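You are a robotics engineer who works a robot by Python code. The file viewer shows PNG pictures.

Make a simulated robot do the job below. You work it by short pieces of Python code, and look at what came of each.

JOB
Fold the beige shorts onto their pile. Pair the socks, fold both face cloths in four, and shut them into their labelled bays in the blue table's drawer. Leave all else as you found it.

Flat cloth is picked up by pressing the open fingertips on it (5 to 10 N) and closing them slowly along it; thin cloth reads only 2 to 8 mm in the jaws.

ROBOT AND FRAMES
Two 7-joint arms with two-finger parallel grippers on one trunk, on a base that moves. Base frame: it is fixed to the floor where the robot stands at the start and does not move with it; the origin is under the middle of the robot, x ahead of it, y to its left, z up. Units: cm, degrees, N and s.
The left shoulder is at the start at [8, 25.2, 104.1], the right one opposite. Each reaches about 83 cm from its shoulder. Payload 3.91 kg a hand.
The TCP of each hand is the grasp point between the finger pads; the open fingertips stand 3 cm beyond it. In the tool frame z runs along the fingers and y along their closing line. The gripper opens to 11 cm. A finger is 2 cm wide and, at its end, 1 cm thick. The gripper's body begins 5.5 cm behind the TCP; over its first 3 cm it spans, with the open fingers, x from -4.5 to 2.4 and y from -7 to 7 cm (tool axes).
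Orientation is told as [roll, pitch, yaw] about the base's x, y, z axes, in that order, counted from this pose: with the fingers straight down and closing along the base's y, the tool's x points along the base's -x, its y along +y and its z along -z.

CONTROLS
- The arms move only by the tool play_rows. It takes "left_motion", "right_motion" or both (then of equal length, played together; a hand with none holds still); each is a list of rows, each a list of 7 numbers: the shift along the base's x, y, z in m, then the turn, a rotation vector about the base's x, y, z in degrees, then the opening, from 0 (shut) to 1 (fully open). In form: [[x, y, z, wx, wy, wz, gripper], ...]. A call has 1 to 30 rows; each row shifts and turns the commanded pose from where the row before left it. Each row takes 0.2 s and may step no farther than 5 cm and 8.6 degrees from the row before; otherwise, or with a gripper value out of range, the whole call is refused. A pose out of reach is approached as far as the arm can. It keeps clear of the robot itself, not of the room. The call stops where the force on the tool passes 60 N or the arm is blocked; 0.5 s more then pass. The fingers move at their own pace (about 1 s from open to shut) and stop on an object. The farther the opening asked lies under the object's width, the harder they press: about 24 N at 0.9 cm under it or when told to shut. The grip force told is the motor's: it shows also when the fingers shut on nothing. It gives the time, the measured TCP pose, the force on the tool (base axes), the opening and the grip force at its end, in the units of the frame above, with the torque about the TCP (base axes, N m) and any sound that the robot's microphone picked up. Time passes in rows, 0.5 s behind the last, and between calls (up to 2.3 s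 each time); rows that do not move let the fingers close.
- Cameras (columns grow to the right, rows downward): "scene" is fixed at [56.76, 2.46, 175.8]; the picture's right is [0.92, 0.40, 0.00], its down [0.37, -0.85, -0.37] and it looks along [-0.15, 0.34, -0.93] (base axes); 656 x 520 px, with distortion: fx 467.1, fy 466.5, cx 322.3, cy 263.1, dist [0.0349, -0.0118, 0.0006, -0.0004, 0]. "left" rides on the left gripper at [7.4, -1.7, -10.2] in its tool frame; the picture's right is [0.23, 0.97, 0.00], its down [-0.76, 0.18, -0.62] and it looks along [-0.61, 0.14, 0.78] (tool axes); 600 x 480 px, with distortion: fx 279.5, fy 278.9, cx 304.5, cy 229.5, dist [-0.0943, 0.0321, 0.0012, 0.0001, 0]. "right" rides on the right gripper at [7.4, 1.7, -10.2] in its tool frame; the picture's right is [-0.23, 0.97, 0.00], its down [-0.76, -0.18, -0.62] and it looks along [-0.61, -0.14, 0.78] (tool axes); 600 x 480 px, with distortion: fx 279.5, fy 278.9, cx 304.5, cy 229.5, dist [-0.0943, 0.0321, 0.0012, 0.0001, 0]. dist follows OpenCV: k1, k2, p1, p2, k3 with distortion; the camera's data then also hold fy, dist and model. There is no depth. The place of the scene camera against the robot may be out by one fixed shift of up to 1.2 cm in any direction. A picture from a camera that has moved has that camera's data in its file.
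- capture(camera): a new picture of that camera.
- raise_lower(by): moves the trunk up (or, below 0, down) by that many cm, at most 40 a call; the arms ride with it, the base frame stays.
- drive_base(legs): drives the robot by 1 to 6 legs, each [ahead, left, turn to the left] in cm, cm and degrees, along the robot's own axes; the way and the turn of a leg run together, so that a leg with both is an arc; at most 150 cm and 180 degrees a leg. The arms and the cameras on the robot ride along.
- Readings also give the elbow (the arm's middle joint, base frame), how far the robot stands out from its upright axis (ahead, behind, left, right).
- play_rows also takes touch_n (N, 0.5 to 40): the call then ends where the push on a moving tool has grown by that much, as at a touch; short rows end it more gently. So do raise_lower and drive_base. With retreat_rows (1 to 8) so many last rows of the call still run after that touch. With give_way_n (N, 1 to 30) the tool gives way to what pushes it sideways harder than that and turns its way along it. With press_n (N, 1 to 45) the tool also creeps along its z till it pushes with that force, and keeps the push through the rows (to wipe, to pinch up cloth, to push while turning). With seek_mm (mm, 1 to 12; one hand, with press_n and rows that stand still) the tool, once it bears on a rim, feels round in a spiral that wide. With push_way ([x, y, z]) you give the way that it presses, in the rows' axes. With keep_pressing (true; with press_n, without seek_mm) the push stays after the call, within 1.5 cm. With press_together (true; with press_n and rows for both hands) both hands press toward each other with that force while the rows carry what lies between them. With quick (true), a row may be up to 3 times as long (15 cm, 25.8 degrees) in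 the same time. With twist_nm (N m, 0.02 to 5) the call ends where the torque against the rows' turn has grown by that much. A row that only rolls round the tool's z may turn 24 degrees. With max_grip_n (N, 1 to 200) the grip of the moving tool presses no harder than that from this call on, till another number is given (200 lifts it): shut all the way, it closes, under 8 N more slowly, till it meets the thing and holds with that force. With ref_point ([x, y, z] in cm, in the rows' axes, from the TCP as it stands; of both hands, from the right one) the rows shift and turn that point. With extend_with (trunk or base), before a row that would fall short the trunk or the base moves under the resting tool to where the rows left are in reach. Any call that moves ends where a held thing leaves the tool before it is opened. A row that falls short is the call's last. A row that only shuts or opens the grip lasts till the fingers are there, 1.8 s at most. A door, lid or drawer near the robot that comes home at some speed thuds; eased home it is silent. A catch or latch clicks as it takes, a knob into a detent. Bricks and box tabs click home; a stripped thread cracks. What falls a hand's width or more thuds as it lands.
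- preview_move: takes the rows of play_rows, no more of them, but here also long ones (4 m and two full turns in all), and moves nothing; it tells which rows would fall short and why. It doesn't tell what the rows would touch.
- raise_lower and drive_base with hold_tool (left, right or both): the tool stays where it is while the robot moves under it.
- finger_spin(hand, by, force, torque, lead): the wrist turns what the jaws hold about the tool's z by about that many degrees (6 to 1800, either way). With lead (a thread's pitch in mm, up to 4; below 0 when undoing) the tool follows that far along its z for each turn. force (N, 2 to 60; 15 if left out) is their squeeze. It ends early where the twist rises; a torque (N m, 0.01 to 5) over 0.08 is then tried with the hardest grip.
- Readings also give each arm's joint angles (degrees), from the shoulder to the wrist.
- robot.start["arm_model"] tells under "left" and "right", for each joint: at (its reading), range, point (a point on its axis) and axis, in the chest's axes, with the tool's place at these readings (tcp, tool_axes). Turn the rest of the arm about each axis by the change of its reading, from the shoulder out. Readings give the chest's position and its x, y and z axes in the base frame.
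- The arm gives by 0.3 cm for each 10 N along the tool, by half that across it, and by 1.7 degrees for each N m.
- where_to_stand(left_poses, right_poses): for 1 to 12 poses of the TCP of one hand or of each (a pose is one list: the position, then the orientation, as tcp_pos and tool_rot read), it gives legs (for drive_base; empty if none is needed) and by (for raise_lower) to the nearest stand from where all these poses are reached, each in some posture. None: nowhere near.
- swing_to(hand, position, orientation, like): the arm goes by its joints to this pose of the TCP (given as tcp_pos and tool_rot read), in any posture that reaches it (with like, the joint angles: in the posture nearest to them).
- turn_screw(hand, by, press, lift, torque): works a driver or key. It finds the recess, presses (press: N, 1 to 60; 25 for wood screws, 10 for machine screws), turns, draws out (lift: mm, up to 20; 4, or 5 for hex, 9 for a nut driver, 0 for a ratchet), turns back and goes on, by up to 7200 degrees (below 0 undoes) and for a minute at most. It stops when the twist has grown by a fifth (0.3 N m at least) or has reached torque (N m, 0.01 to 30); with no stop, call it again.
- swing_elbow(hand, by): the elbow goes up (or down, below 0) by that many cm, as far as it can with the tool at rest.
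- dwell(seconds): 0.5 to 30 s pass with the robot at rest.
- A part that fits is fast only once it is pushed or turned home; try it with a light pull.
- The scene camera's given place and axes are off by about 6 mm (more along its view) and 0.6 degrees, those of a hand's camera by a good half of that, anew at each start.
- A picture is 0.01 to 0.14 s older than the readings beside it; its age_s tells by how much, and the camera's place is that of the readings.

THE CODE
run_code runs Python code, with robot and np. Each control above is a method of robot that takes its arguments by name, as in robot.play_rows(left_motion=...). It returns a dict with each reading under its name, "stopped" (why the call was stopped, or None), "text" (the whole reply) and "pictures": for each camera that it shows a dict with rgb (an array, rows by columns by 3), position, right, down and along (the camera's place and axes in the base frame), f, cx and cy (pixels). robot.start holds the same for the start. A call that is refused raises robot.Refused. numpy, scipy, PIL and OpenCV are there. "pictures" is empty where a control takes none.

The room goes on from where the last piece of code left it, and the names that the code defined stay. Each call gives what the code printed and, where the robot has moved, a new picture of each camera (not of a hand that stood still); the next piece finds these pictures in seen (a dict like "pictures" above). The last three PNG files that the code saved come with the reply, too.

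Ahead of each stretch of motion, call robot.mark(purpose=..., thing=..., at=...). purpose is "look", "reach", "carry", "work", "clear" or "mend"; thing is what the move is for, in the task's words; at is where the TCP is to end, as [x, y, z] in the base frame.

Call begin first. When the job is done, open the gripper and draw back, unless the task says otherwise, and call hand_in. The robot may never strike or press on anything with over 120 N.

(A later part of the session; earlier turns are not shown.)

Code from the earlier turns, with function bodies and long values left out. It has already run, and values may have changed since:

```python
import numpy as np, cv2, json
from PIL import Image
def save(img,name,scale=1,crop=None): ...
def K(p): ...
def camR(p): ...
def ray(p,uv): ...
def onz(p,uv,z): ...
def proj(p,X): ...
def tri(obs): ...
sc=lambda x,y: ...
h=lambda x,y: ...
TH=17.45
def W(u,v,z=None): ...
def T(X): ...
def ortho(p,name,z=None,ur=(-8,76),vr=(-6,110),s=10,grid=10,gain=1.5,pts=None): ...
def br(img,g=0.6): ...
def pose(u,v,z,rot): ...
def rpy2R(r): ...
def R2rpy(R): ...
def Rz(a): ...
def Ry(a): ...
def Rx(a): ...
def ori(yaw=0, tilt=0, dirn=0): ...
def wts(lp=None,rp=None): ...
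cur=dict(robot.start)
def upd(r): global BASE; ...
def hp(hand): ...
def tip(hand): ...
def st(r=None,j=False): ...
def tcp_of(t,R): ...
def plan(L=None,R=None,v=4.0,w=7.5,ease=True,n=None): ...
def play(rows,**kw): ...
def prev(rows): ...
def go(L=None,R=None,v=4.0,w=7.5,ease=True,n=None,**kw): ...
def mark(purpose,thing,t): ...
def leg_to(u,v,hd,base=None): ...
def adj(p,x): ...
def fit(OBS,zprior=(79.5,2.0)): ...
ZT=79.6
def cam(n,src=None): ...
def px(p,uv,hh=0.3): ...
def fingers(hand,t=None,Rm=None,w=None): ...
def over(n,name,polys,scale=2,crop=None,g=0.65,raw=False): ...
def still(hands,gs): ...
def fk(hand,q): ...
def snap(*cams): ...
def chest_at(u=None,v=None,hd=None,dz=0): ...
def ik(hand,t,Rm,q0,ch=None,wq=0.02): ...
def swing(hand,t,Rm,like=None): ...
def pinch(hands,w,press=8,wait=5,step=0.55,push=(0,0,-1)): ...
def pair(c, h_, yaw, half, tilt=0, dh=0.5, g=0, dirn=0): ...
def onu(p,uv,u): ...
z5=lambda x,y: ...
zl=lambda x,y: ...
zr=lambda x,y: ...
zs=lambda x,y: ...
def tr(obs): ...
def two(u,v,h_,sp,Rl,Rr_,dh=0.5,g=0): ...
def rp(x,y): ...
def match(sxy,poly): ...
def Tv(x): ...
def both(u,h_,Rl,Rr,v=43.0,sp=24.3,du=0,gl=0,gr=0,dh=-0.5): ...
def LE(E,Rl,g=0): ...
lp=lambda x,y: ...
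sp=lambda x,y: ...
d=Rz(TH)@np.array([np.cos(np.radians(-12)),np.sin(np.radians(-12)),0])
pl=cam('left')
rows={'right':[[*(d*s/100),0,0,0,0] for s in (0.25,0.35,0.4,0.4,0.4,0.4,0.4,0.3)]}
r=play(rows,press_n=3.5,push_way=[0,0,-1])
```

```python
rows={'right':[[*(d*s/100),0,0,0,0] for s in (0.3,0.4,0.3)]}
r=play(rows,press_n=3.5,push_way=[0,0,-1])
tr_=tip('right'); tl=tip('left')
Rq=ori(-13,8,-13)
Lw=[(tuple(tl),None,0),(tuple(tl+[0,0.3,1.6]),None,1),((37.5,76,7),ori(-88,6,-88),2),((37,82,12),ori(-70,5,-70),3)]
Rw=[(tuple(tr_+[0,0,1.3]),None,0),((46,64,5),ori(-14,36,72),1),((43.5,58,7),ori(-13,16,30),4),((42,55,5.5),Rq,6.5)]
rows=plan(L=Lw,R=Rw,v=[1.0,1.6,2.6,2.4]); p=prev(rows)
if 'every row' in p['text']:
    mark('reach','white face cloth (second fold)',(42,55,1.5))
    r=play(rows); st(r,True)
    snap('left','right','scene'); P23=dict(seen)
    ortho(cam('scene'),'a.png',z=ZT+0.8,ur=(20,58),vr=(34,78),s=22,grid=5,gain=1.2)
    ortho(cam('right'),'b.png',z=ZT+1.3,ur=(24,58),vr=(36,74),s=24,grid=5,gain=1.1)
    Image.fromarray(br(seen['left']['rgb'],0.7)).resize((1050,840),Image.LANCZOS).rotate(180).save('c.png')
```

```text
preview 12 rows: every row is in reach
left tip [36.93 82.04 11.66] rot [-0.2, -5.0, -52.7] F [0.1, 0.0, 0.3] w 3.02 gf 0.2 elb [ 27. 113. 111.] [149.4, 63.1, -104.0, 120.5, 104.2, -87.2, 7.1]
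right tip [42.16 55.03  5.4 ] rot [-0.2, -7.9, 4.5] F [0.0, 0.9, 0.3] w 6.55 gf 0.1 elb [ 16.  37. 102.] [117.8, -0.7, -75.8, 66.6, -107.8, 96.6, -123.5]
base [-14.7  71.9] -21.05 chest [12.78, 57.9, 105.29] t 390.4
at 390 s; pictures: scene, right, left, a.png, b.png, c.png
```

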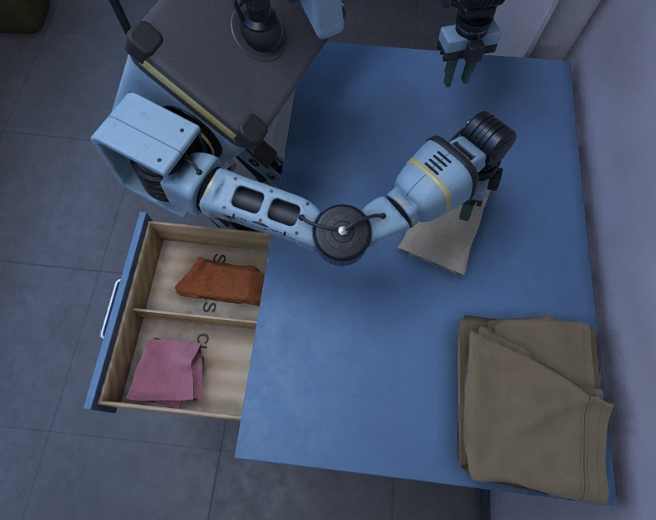

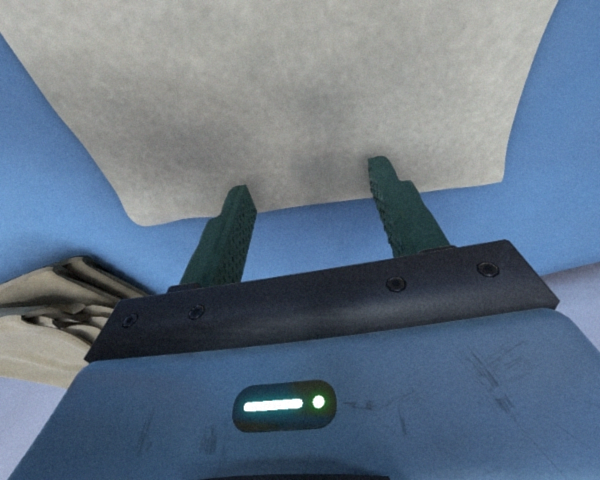

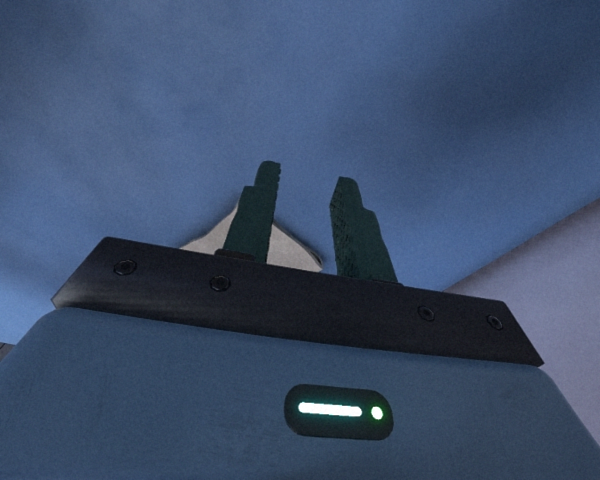

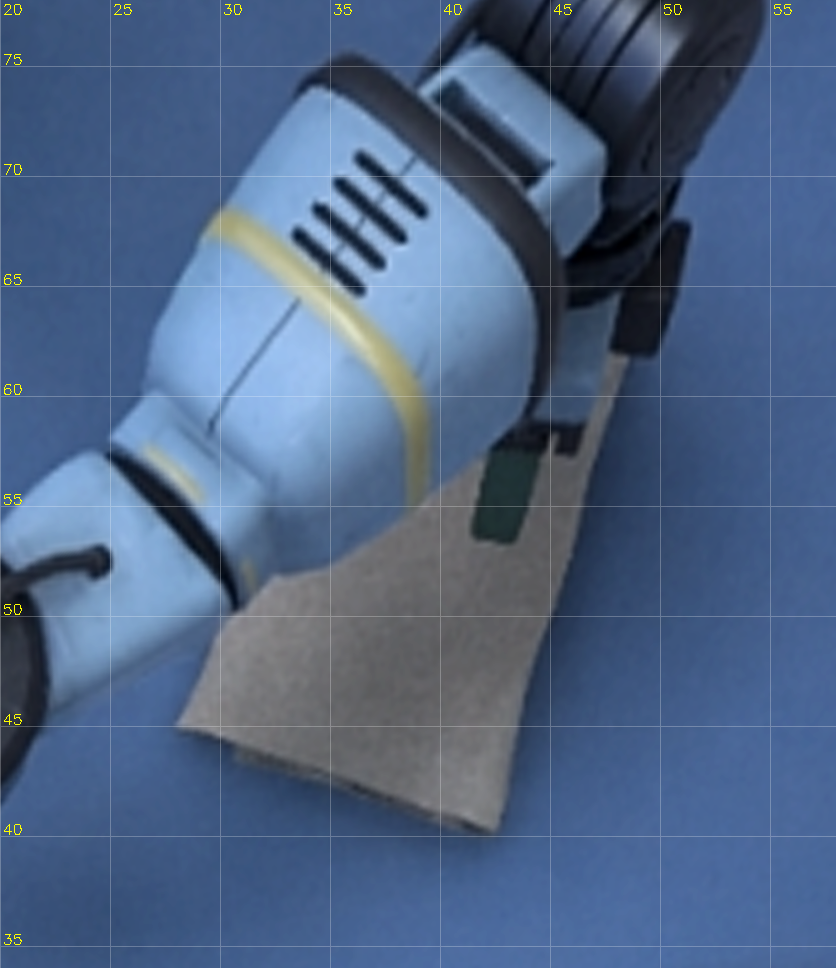

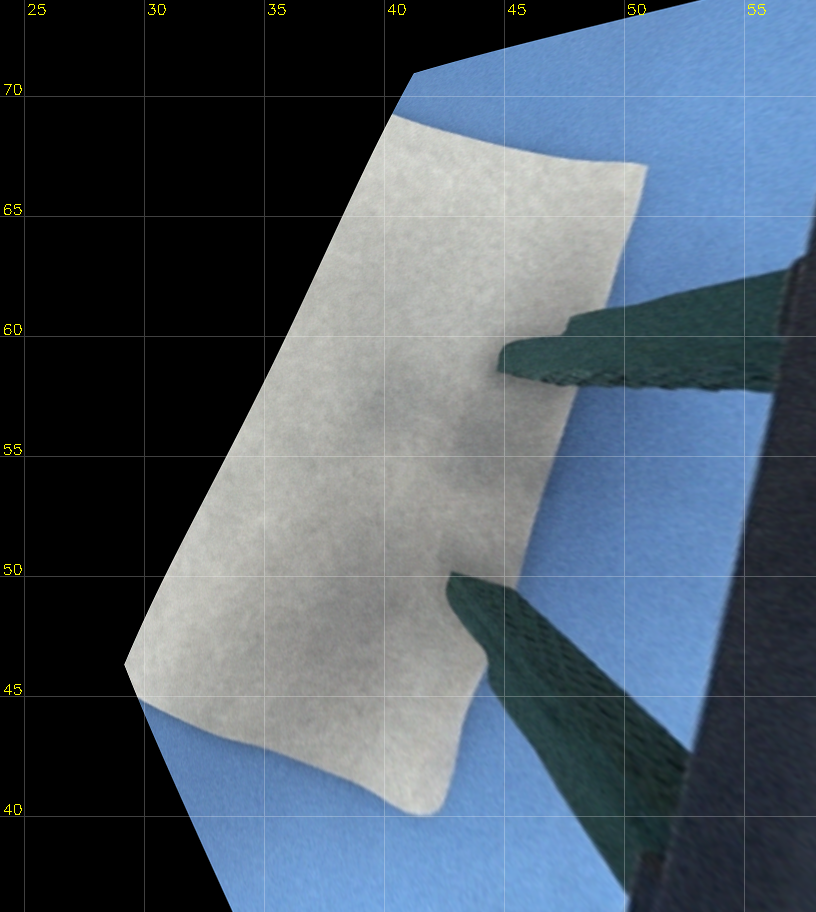

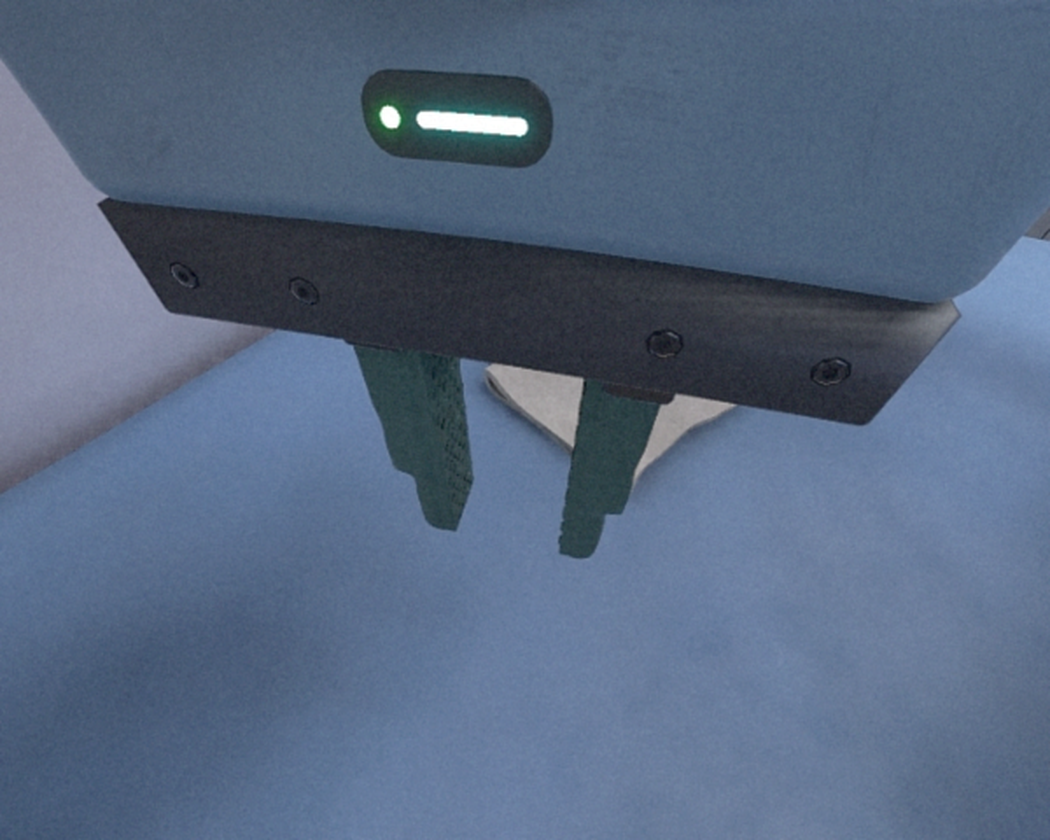

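```python
pr=cam('right'); p_,R_=hp('right'); w_=cur['right_grip_width']
over('right','a.png',[fingers('right'),fingers('right',(43.15,54.7,1.4),ori(-16.5,8,-16.5))],2,None,0.9)
for q in [(245.5,185),(369,158)]:
    o,d_=ray(pr,q); o=R_.T@(o-p_); d_=R_.T@d_; s=(3-o[2])/d_[2]; print((o+s*d_).round(2))
for q in [(141,226),(503,181)]: print([px(pr,q,hh) for hh in (1.3,1.8,2.3)])
for q in [(100,165),(60,118),(20,62),(505,150),(525,80),(550,15)]: print(q,px(pr,q,1.4))
```

```text
[ 0.95 -3.    3.  ]
[1.01 3.52 3.  ]
[array([42.3, 40.2]), array([42. , 40.7]), array([41.7, 41.3])]
[array([51. , 67.2]), array([50.5, 67. ]), array([49.9, 66.7])]
(100, 165) [36.8 42.5]
(60, 118) [33.5 43.3]
(20, 62) [30.8 44.4]
(505, 150) [48.1 67.2]
(525, 80) [43.6 68.2]
(550, 15) [40.8 69. ]
at 390 s; pictures: a.png
```

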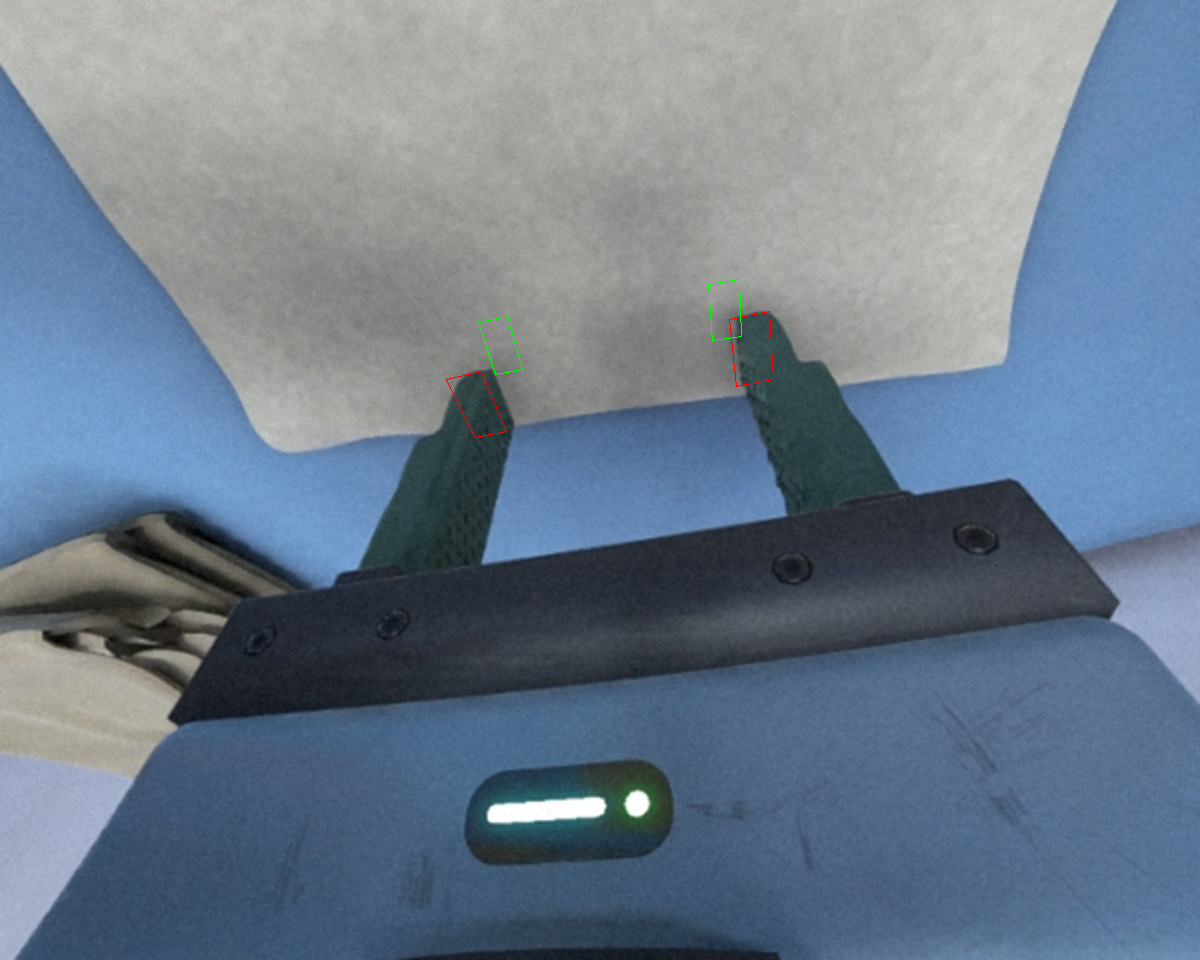

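```python
Rq=ori(-16,6,-16)
mark('work','white face cloth (second fold)',(43.15,54.6,1.4))
go(R=[((43.15,54.6,1.7),Rq,6.5)],v=1.5)
r=pinch(['right'],6.5,press=7,wait=3,step=0.7)
snap('right','scene')
Image.fromarray(br(seen['right']['rgb'],0.9)).resize((1200,960),Image.LANCZOS).rotate(180).save('a.png')
ortho(cam('scene'),'b.png',z=ZT+0.8,ur=(20,58),vr=(34,78),s=18,grid=5,gain=1.2)
```

```text
left tip [36.94 82.01 11.63] rot [-0.2, -4.9, -52.8] F [0.0, 0.1, 0.3] w 3.02 gf 0.0 elb [ 27. 113. 111.] 
right tip [43.08 54.64  1.73] rot [-0.1, -6.4, 1.4] F [0.0, 0.5, 0.4] w 6.45 gf 0.0 elb [ 16.  38. 100.] 
base [-14.7  71.9] -21.05 chest [12.78, 57.9, 105.29] t 392.2
pressed [('right', array([43.07, 54.61,  1.36]), [0.5, 0.7, 5.8])]
left tip [36.9  82.03 11.66] rot [-0.1, -4.9, -52.8] F [0.0, 0.2, 0.2] w 3.02 gf 0.0 elb [ 27. 113. 111.] 
right tip [43.13 54.73  1.32] rot [-0.1, -6.1, 1.6] F [-0.4, 1.6, 7.5] w 1.2 gf 22.2 elb [ 16.  38. 100.] 
base [-14.7  71.9] -21.05 chest [12.73, 57.91, 105.29] t 397.4
at 397 s; pictures: scene, right, a.png, b.png
```

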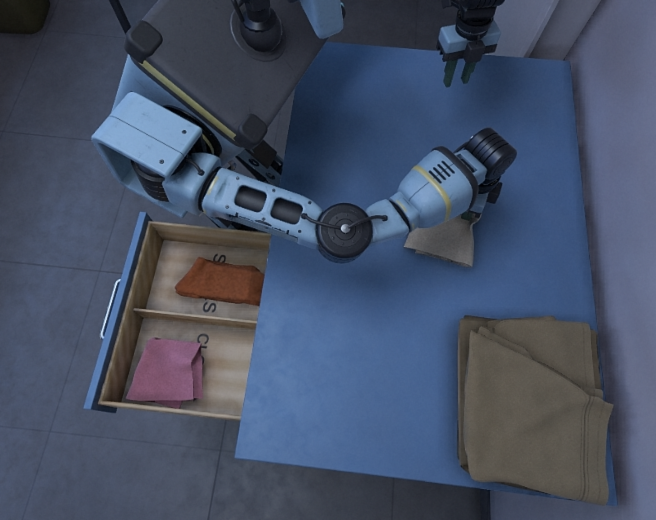

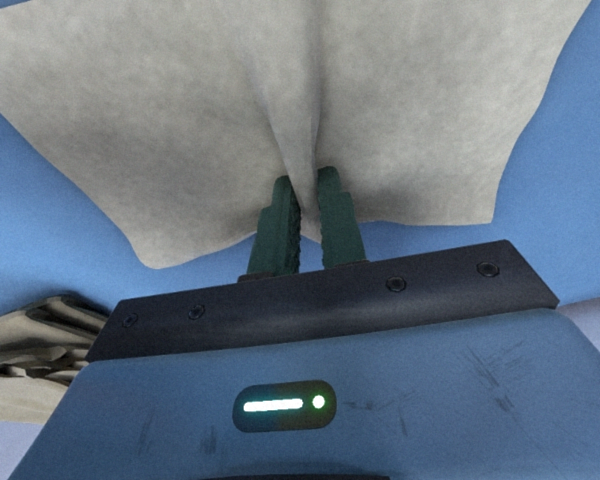

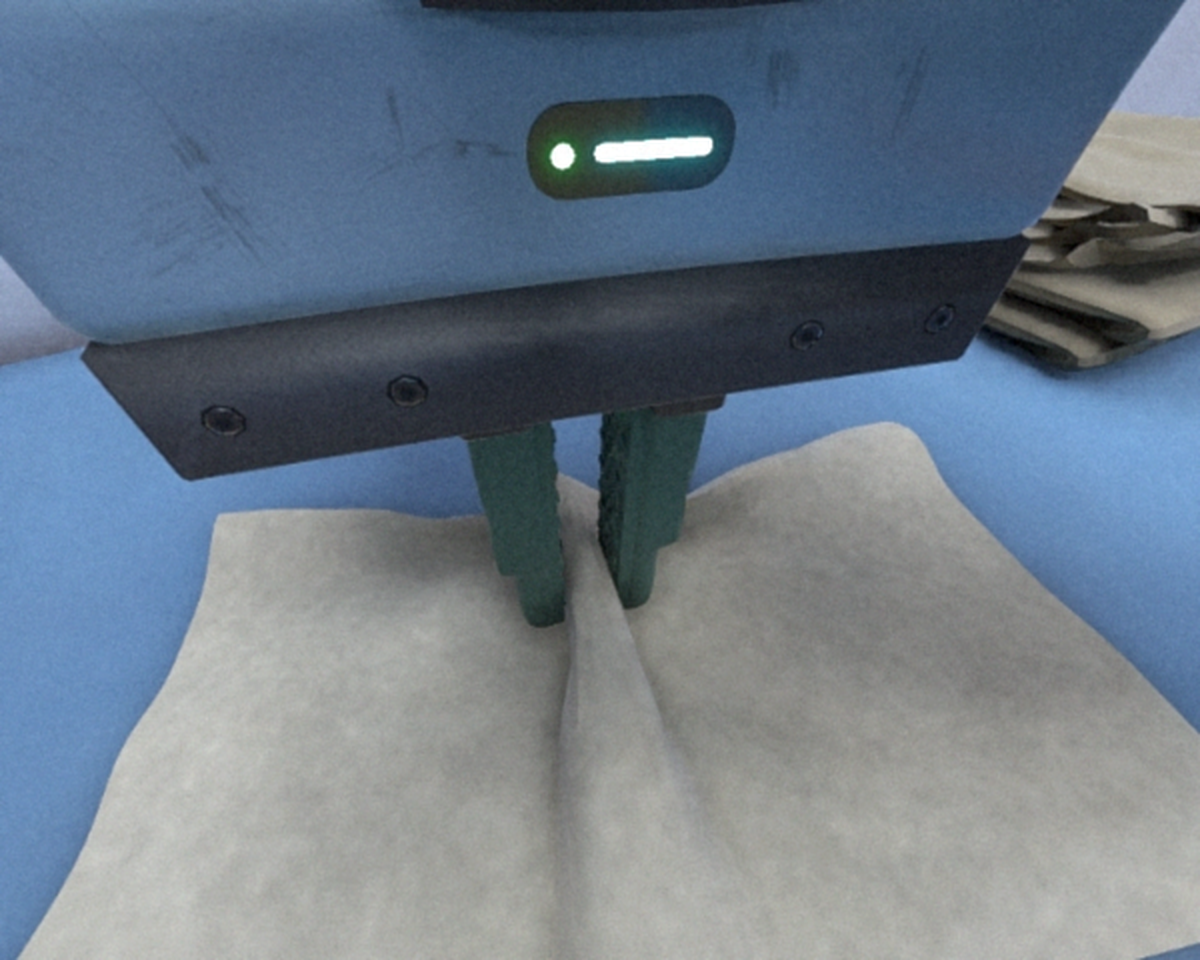

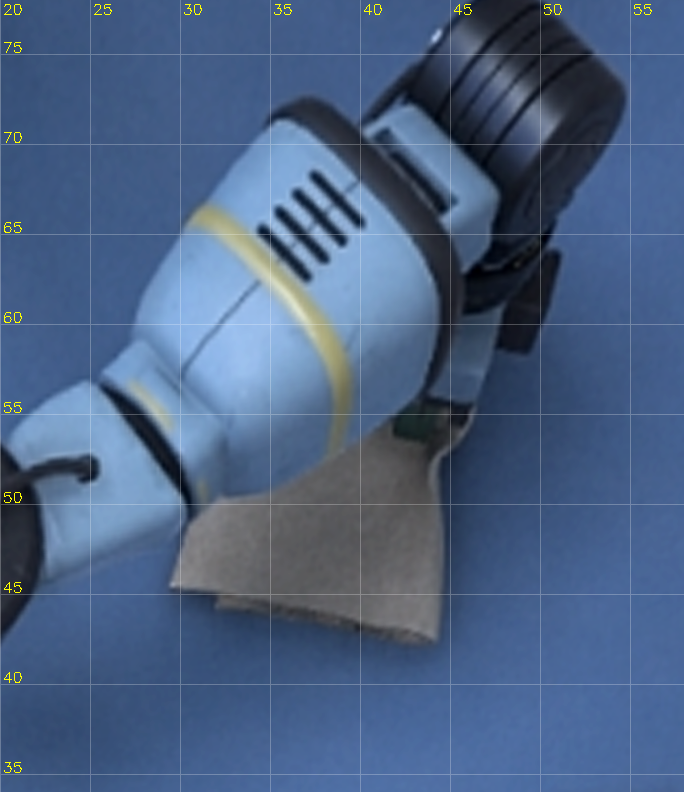

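```python
wp=[((43,54.6,8),Rq,0),((41.5,53,15),ori(-20,8,-16),0),((33,43,17.5),ori(-35,12,-16),0)]
rows=plan(R=wp,v=[2.0,2.4,3.0]); p=prev(rows)
if 'every row' in p['text']:
    mark('carry','white face cloth',(-9,13.5,-12))
    r=play(rows); st(r,True)
    snap('right','scene','left'); P24=dict(seen)
    Image.fromarray(br(seen['right']['rgb'],0.9)).resize((1200,960),Image.LANCZOS).rotate(180).save('a.png')
    save(br(seen['scene']['rgb'],0.75),'b.png',6,(360,130,520,290))
```

```text
preview 13 rows: every row is in reach
left tip [36.97 82.03 11.68] rot [-0.2, -4.9, -52.8] F [0.1, 0.1, 0.2] w 3.02 gf 0.0 elb [ 27. 113. 111.] [149.6, 63.0, -104.2, 120.4, 104.3, -87.2, 7.0]
right tip [33.   42.91 17.17] rot [3.9, -11.6, -17.9] F [0.2, 1.1, -0.9] w 1.05 gf 18.9 elb [  8.  23. 110.] [132.1, 26.3, -77.2, 96.3, -91.7, 100.6, -96.4]
base [-14.7  71.9] -21.05 chest [12.78, 57.91, 105.28] t 400.5
at 401 s; pictures: scene, right, a.png, b.png
```

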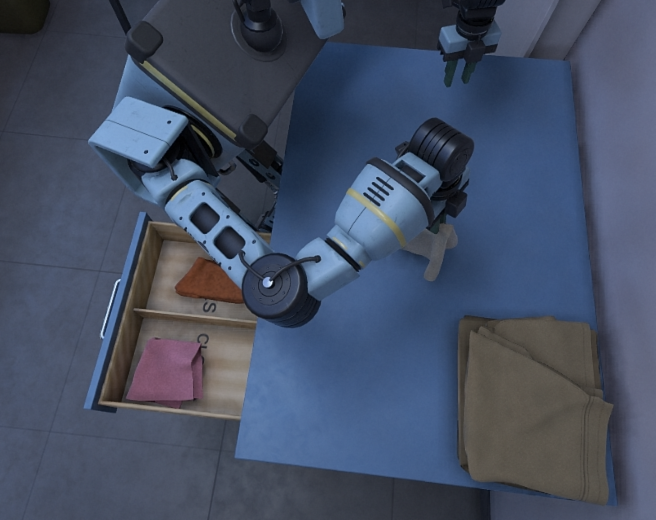

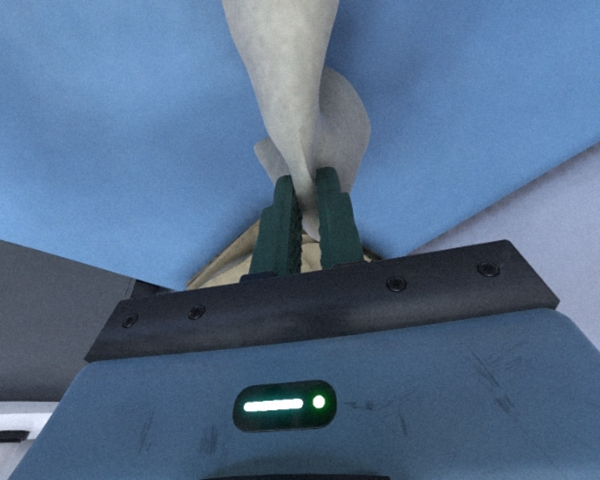

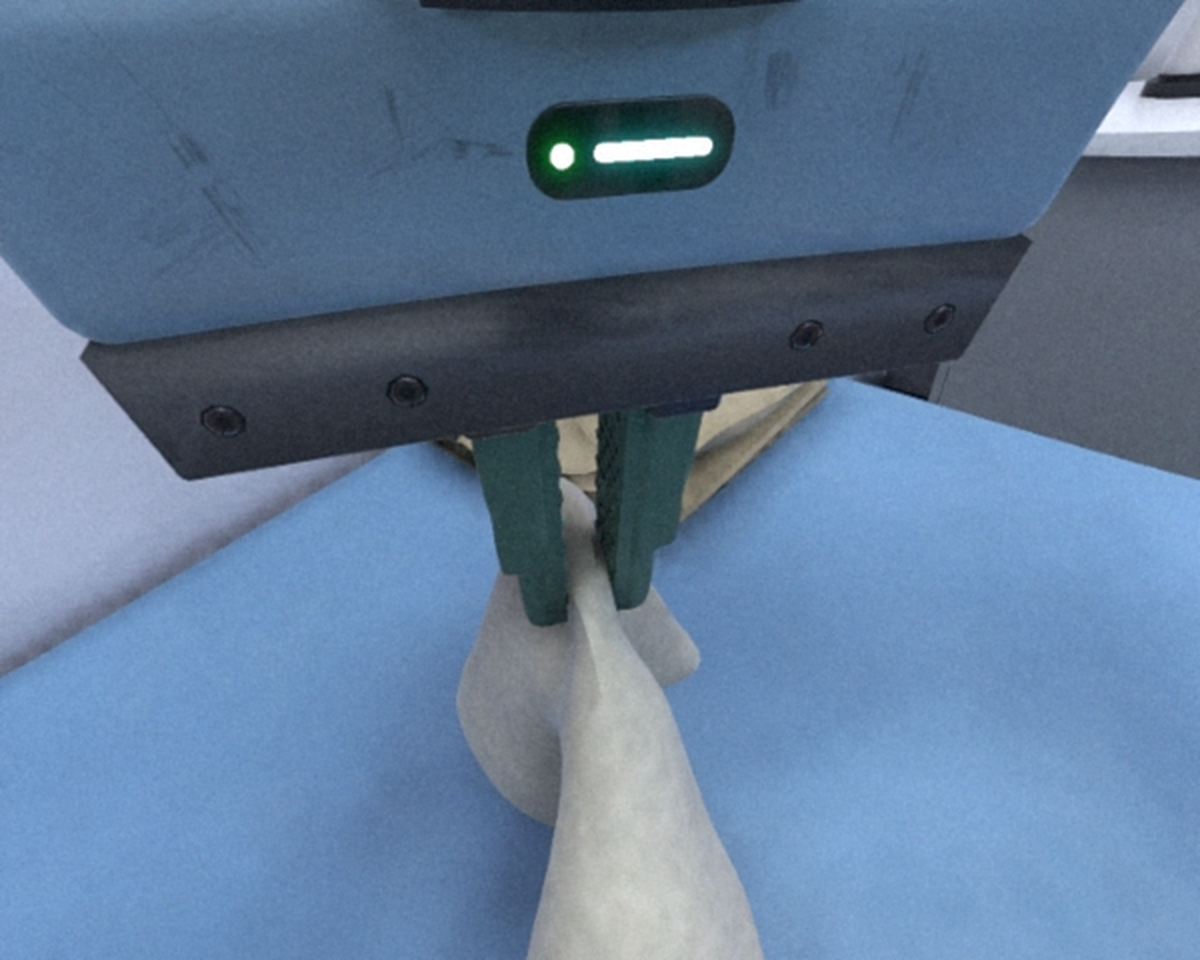

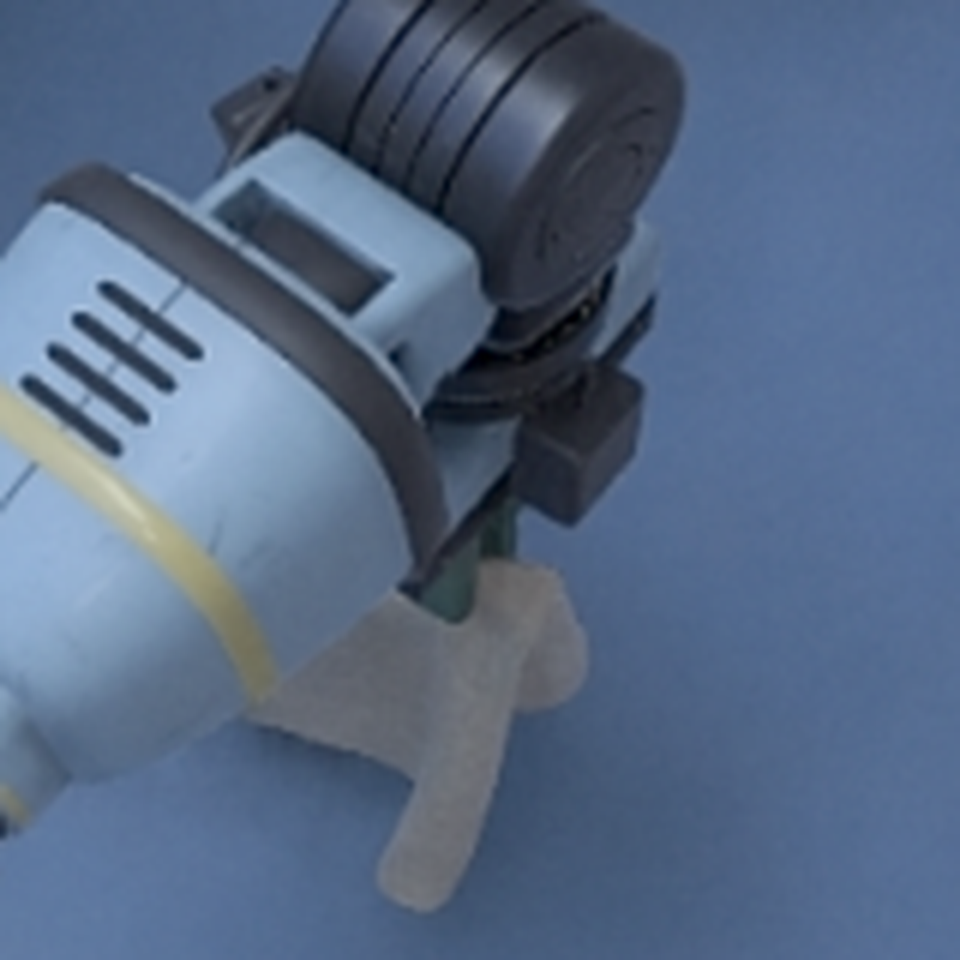

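```python
Rl=ori(-98,52,-98)
rows=plan(L=[((37,72,13),Rl,9)],v=3.0); p=prev(rows)
if 'every row' in p['text']:
    mark('look','white face cloth',(37,72,13))
    r=play(rows); st(r,True)
    snap('left','scene','right'); P25=dict(seen)
    Image.fromarray(br(seen['left']['rgb'],0.7)).crop((200,90,420,280)).resize((1210,1045),Image.LANCZOS).rotate(180).save('a.png')
```

```text
preview 9 rows: every row is in reach
left tip [37.02 71.98 13.03] rot [-0.5, -52.0, -79.9] F [0.4, 0.1, 0.4] w 9.05 gf 0.2 elb [ 25. 116. 106.] [129.4, 71.6, -94.3, 117.9, 125.5, -47.8, -43.3]
right tip [32.96 42.88 17.14] rot [3.9, -11.6, -17.8] F [-0.4, 1.0, -0.8] w 1.05 gf 18.5 elb [  8.  23. 110.] [131.6, 26.4, -77.5, 96.5, -92.0, 100.3, -96.4]
base [-14.7  71.9] -21.05 chest [12.7, 57.89, 105.65] t 404.7
at 405 s; pictures: scene, left, a.png
```

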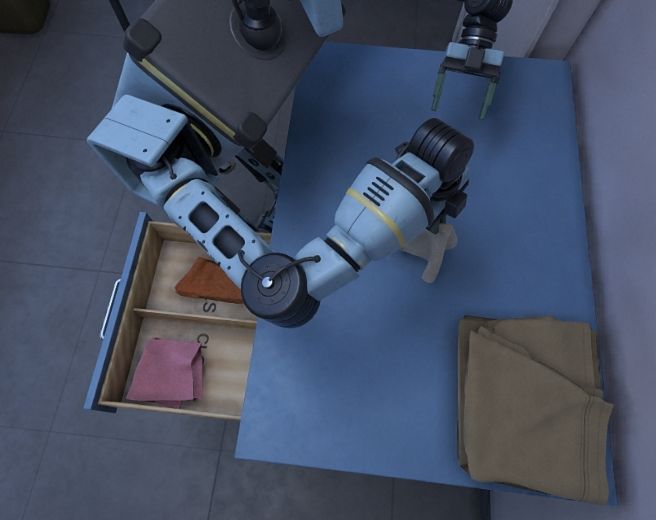

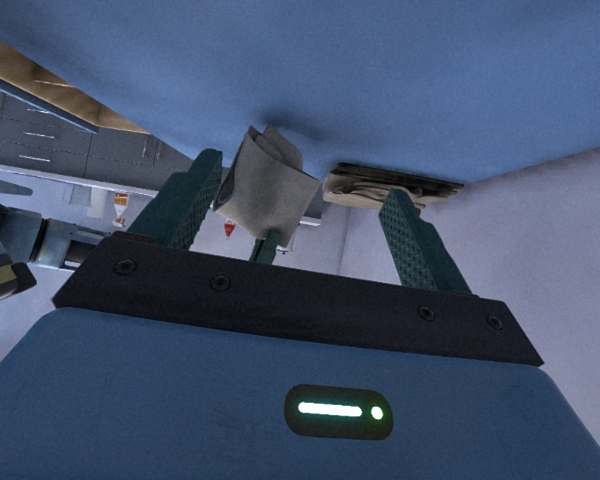

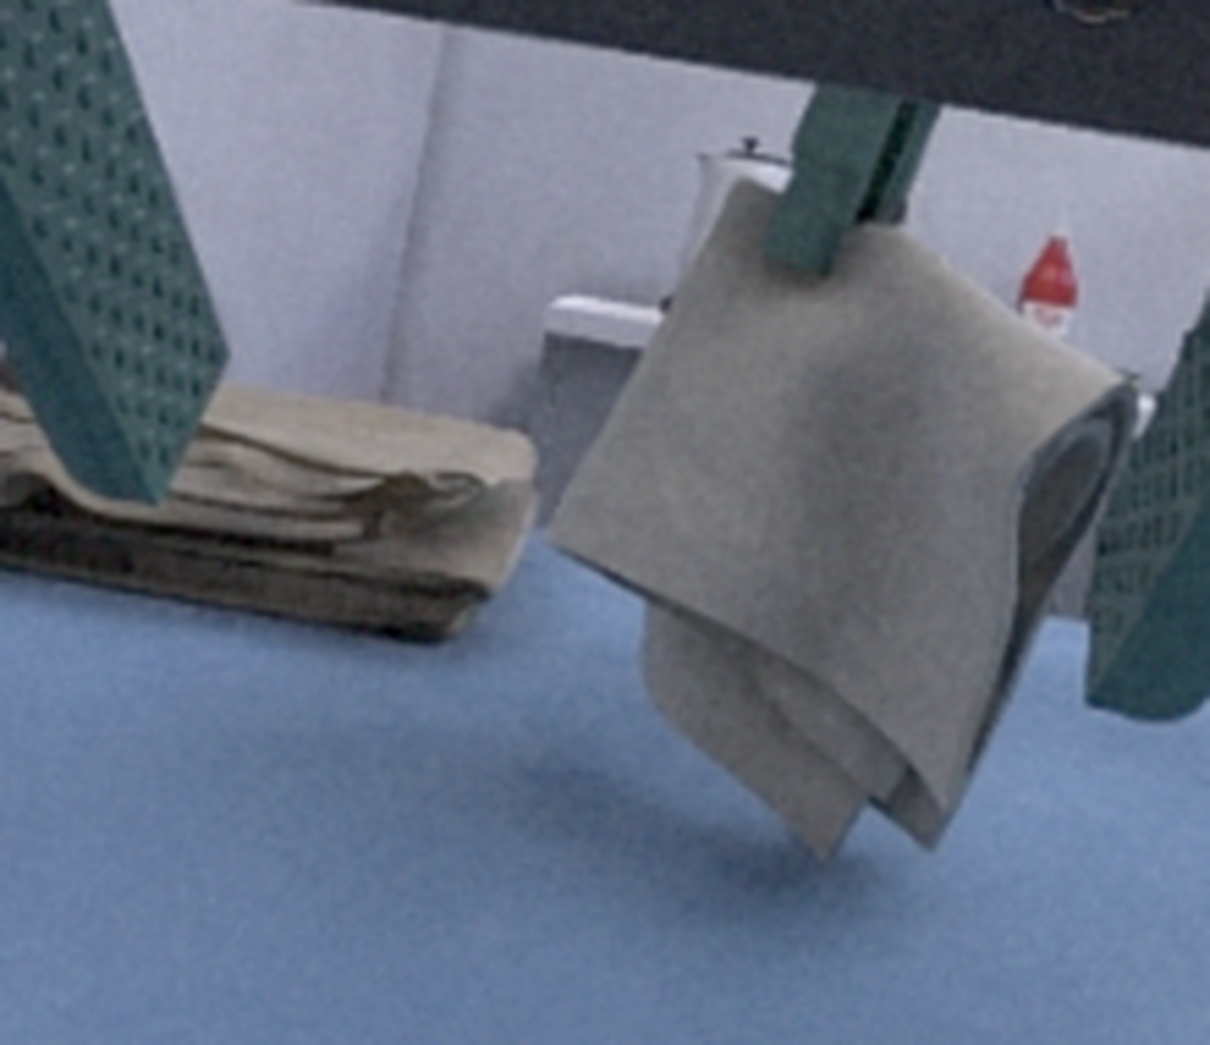

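```python
pl=cam('left'); ps=cam('scene'); pr=cam('right'); p_,R_=hp('right')
lp=lambda x,y:(420-x/5.5-0.5,280-y/5.5-0.5)
def tool(X): return (R_.T@(X-p_)-[0,0,3]).round(1)
Image.fromarray(br(pr['rgb'],0.9)).crop((200,0,420,260)).resize((880,1040),Image.LANCZOS).rotate(180).save('a.png')
save(br(seen['scene']['rgb'],0.6),'b.png',12,(385,205,475,295))
X,e=tri([(ps,(429,280)),(pr,(256,147))]); print('right-half tube end',tool(X),e,(T(X)-[0,0,ZT]).round(1),(np.array([420,280])-0.5-proj(pl,X[None])[0])*5.5)
for nm,q in [('L tube end',(548,543)),('B',(945,810)),('A',(932,852)),('D',(825,860)),('C',(905,765)),('open top',(1130,385)),('tube top',(735,180)),('R lobe',(645,680))]:
    o,d_=ray(pl,lp(*q)); ot=R_.T@(o-p_)-[0,0,3]; dt=R_.T@d_
    print(nm,[(ot+dt*(y-ot[1])/dt[1]).round(1) for y in (3,0,-3)])
```

```text
right-half tube end [-1.9 -5.1 13. ] [0.23, 0.23] [34.2 36.8  4.4] [675.40343884 614.45615136]
L tube end [array([-2.2,  3. , 10.8]), array([-4.2,  0. , 11.7]), array([-6.2, -3. , 12.6])]
B [array([11.2,  3. , 11.3]), array([10.3,  0. , 12.3]), array([ 9.5, -3. , 13.2])]
A [array([11.4,  3. , 12.4]), array([10.5,  0. , 13.4]), array([ 9.6, -3. , 14.4])]
D [array([ 9.,  3., 14.]), array([ 8. ,  0. , 15.2]), array([ 6.9, -3. , 16.4])]
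C [array([ 9.9,  3. , 10.9]), array([ 8.9,  0. , 11.8]), array([ 7.9, -3. , 12.7])]
open top [array([11.2,  3. ,  0.4]), array([10.3,  0. ,  0.4]), array([ 9.4, -3. ,  0.4])]
tube top [array([-1. ,  3. , -0.7]), array([-3. ,  0. , -0.8]), array([-4.9, -3. , -0.8])]
R lobe [array([ 2.4,  3. , 12.7]), array([ 0.8,  0. , 13.7]), array([-0.8, -3. , 14.8])]
at 405 s; pictures: a.png, b.png
```

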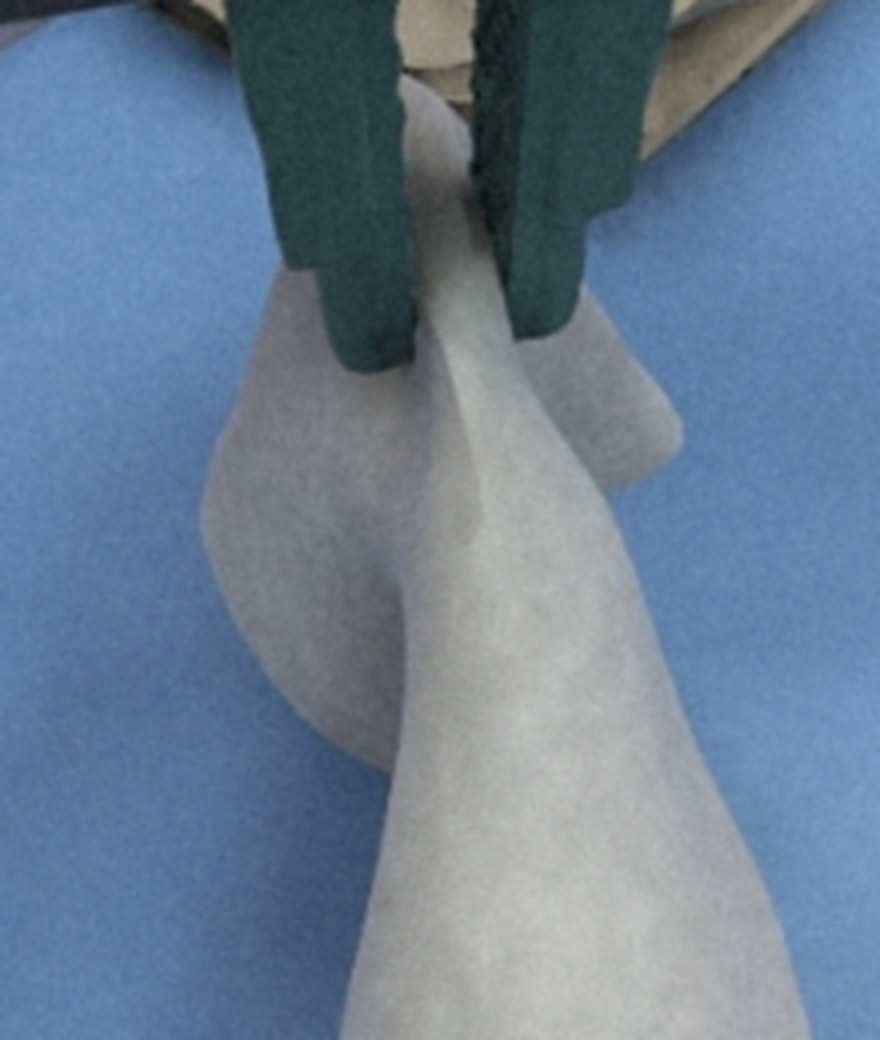

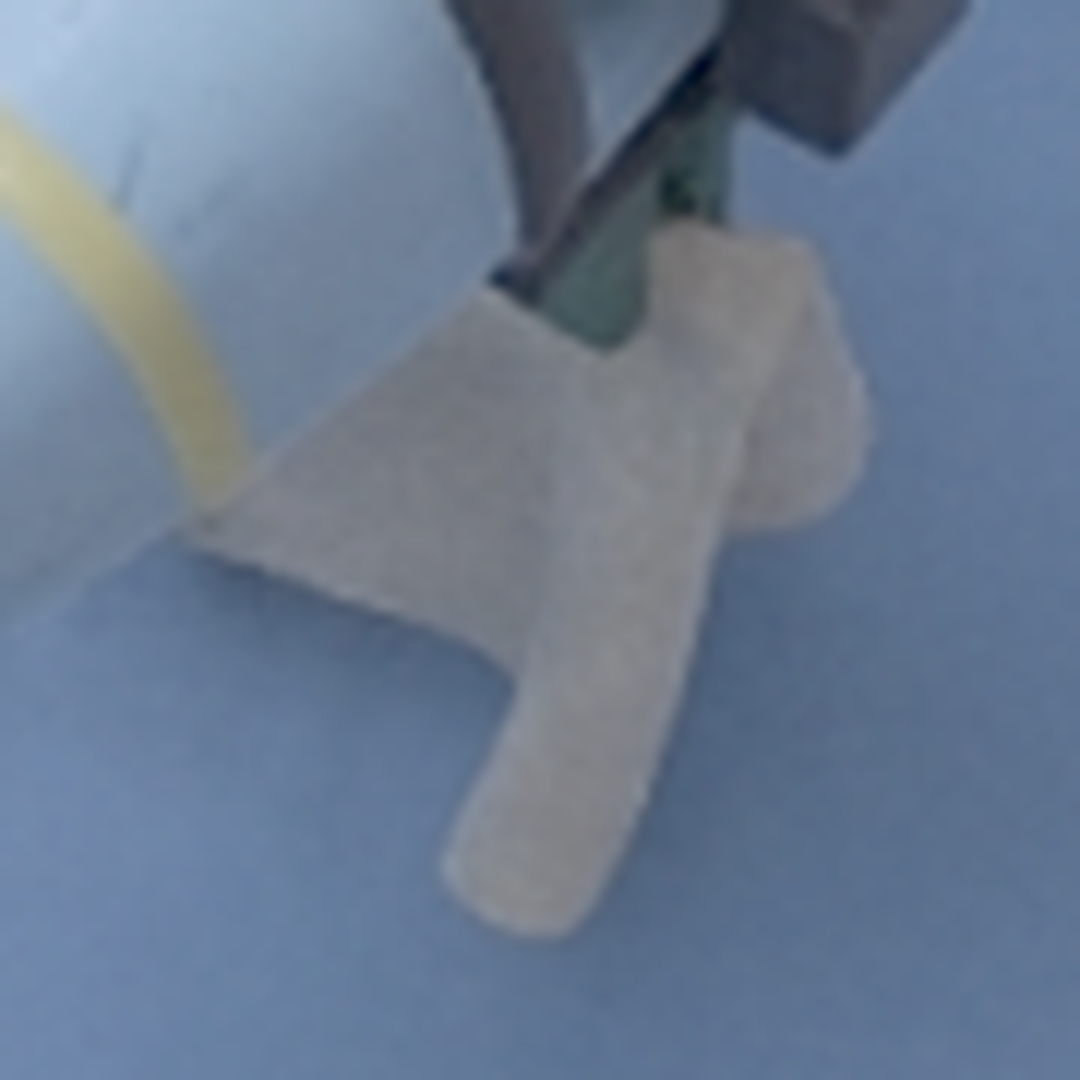

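```python
wp=[((14,26,17.5),ori(-62,17,-22),0),((-2,15.5,17.5),ori(-86,30,-20),0),((-6.5,13.7,13),ori(-90,42,-10),0),((-6.5,13.5,4),ori(-90,48,-7),0)]
rows=plan(R=wp,v=[3.8,3.4,2.2,2.0]); p=prev(rows)
q=cur['right_joint angles']
for x in wp+[((-11,13.5,-4),ori(-90,45,-7),0),((-15,13.5,-10),ori(-90,36,-8),0),((-9,13.5,-11.5),ori(-90,45,-7),0)]:
    s=ik('right',x[0],x[1],q); q=s[0]; print(x[0],s)
```

```text
preview 22 rows: every row is in reach
(14, 26, 17.5) (array([132.,  72., -72., 129., -85., 100., -82.]), 0.0, 0.0, array([-16.,  12., 108.]), array([  8.,  28., 118.]))
(-2, 15.5, 17.5) (array([142., 118., -75., 137., -82.,  89., -94.]), 0.0, 0.0, array([-39.,  21., 101.]), array([-12.,  19., 116.]))
(-6.5, 13.7, 13) (array([ 151.,  138.,  -88.,  136.,  -81.,   78., -112.]), 0.0, 0.0, array([-44.,  30.,  94.]), array([-21.,  16., 109.]))
(-6.5, 13.5, 4) (array([ 139.,  145., -105.,  133.,  -80.,   51., -130.]), 0.0, 0.1, array([-47.,  34.,  97.]), array([-23.,  15.,  98.]))
(-11, 13.5, -4) (array([ 123.,  143., -117.,  126.,  -69.,   33., -150.]), 0.0, 0.0, array([-48.,  34., 103.]), array([-26.,  15.,  91.]))
(-15, 13.5, -10) (array([ 114.,  137., -123.,  122.,  -71.,   24., -152.]), 0.0, 0.0, array([-47.,  31., 106.]), array([-28.,  15.,  87.]))
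(-9, 13.5, -11.5) (array([ 126.,  134., -132.,  120.,  -69.,   19., -155.]), 0.0, 0.0, array([-46.,  29., 101.]), array([-24.,  15.,  84.]))
at 406 s; pictures: scene
```

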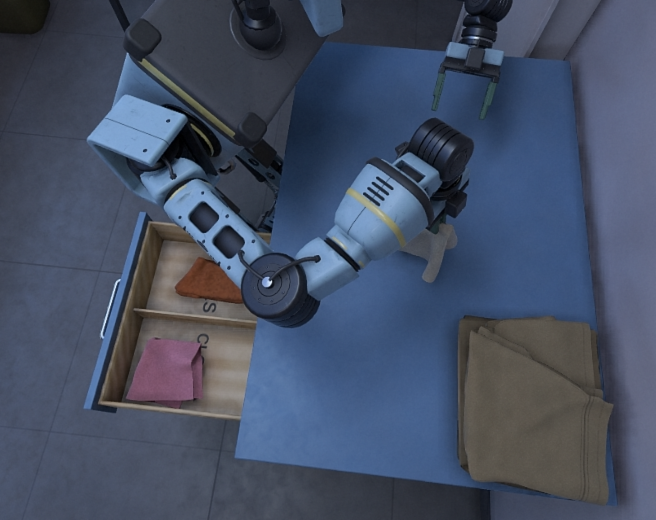

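```python
mark('carry','white face cloth',(-9,13.5,-12))
r=play(rows); st(r,True)
snap('right','scene'); P26=dict(seen)
Image.fromarray(br(seen['right']['rgb'],0.85)).resize((1200,960),Image.LANCZOS).rotate(180).save('a.png')
save(br(seen['scene']['rgb'],0.75),'b.png',7,(110,290,280,450))
```

```text
left tip [37.05 71.98 13.  ] rot [-0.3, -52.1, -80.1] F [0.4, 0.4, 0.3] w 9.05 gf 0.0 elb [ 25. 116. 106.] [130.4, 71.7, -94.6, 118.1, 125.8, -47.9, -43.2]
right tip [-6.41 13.51  4.03] rot [47.8, -4.8, -75.0] F [-0.8, 1.7, -1.4] w 0.8 gf 22.1 elb [-47.  34.  96.] [140.7, 145.5, -104.8, 133.0, -80.1, 53.5, -128.8]
base [-14.7  71.9] -21.05 chest [12.8, 57.9, 105.26] t 410.4
at 411 s; pictures: scene, right, a.png, b.png
```

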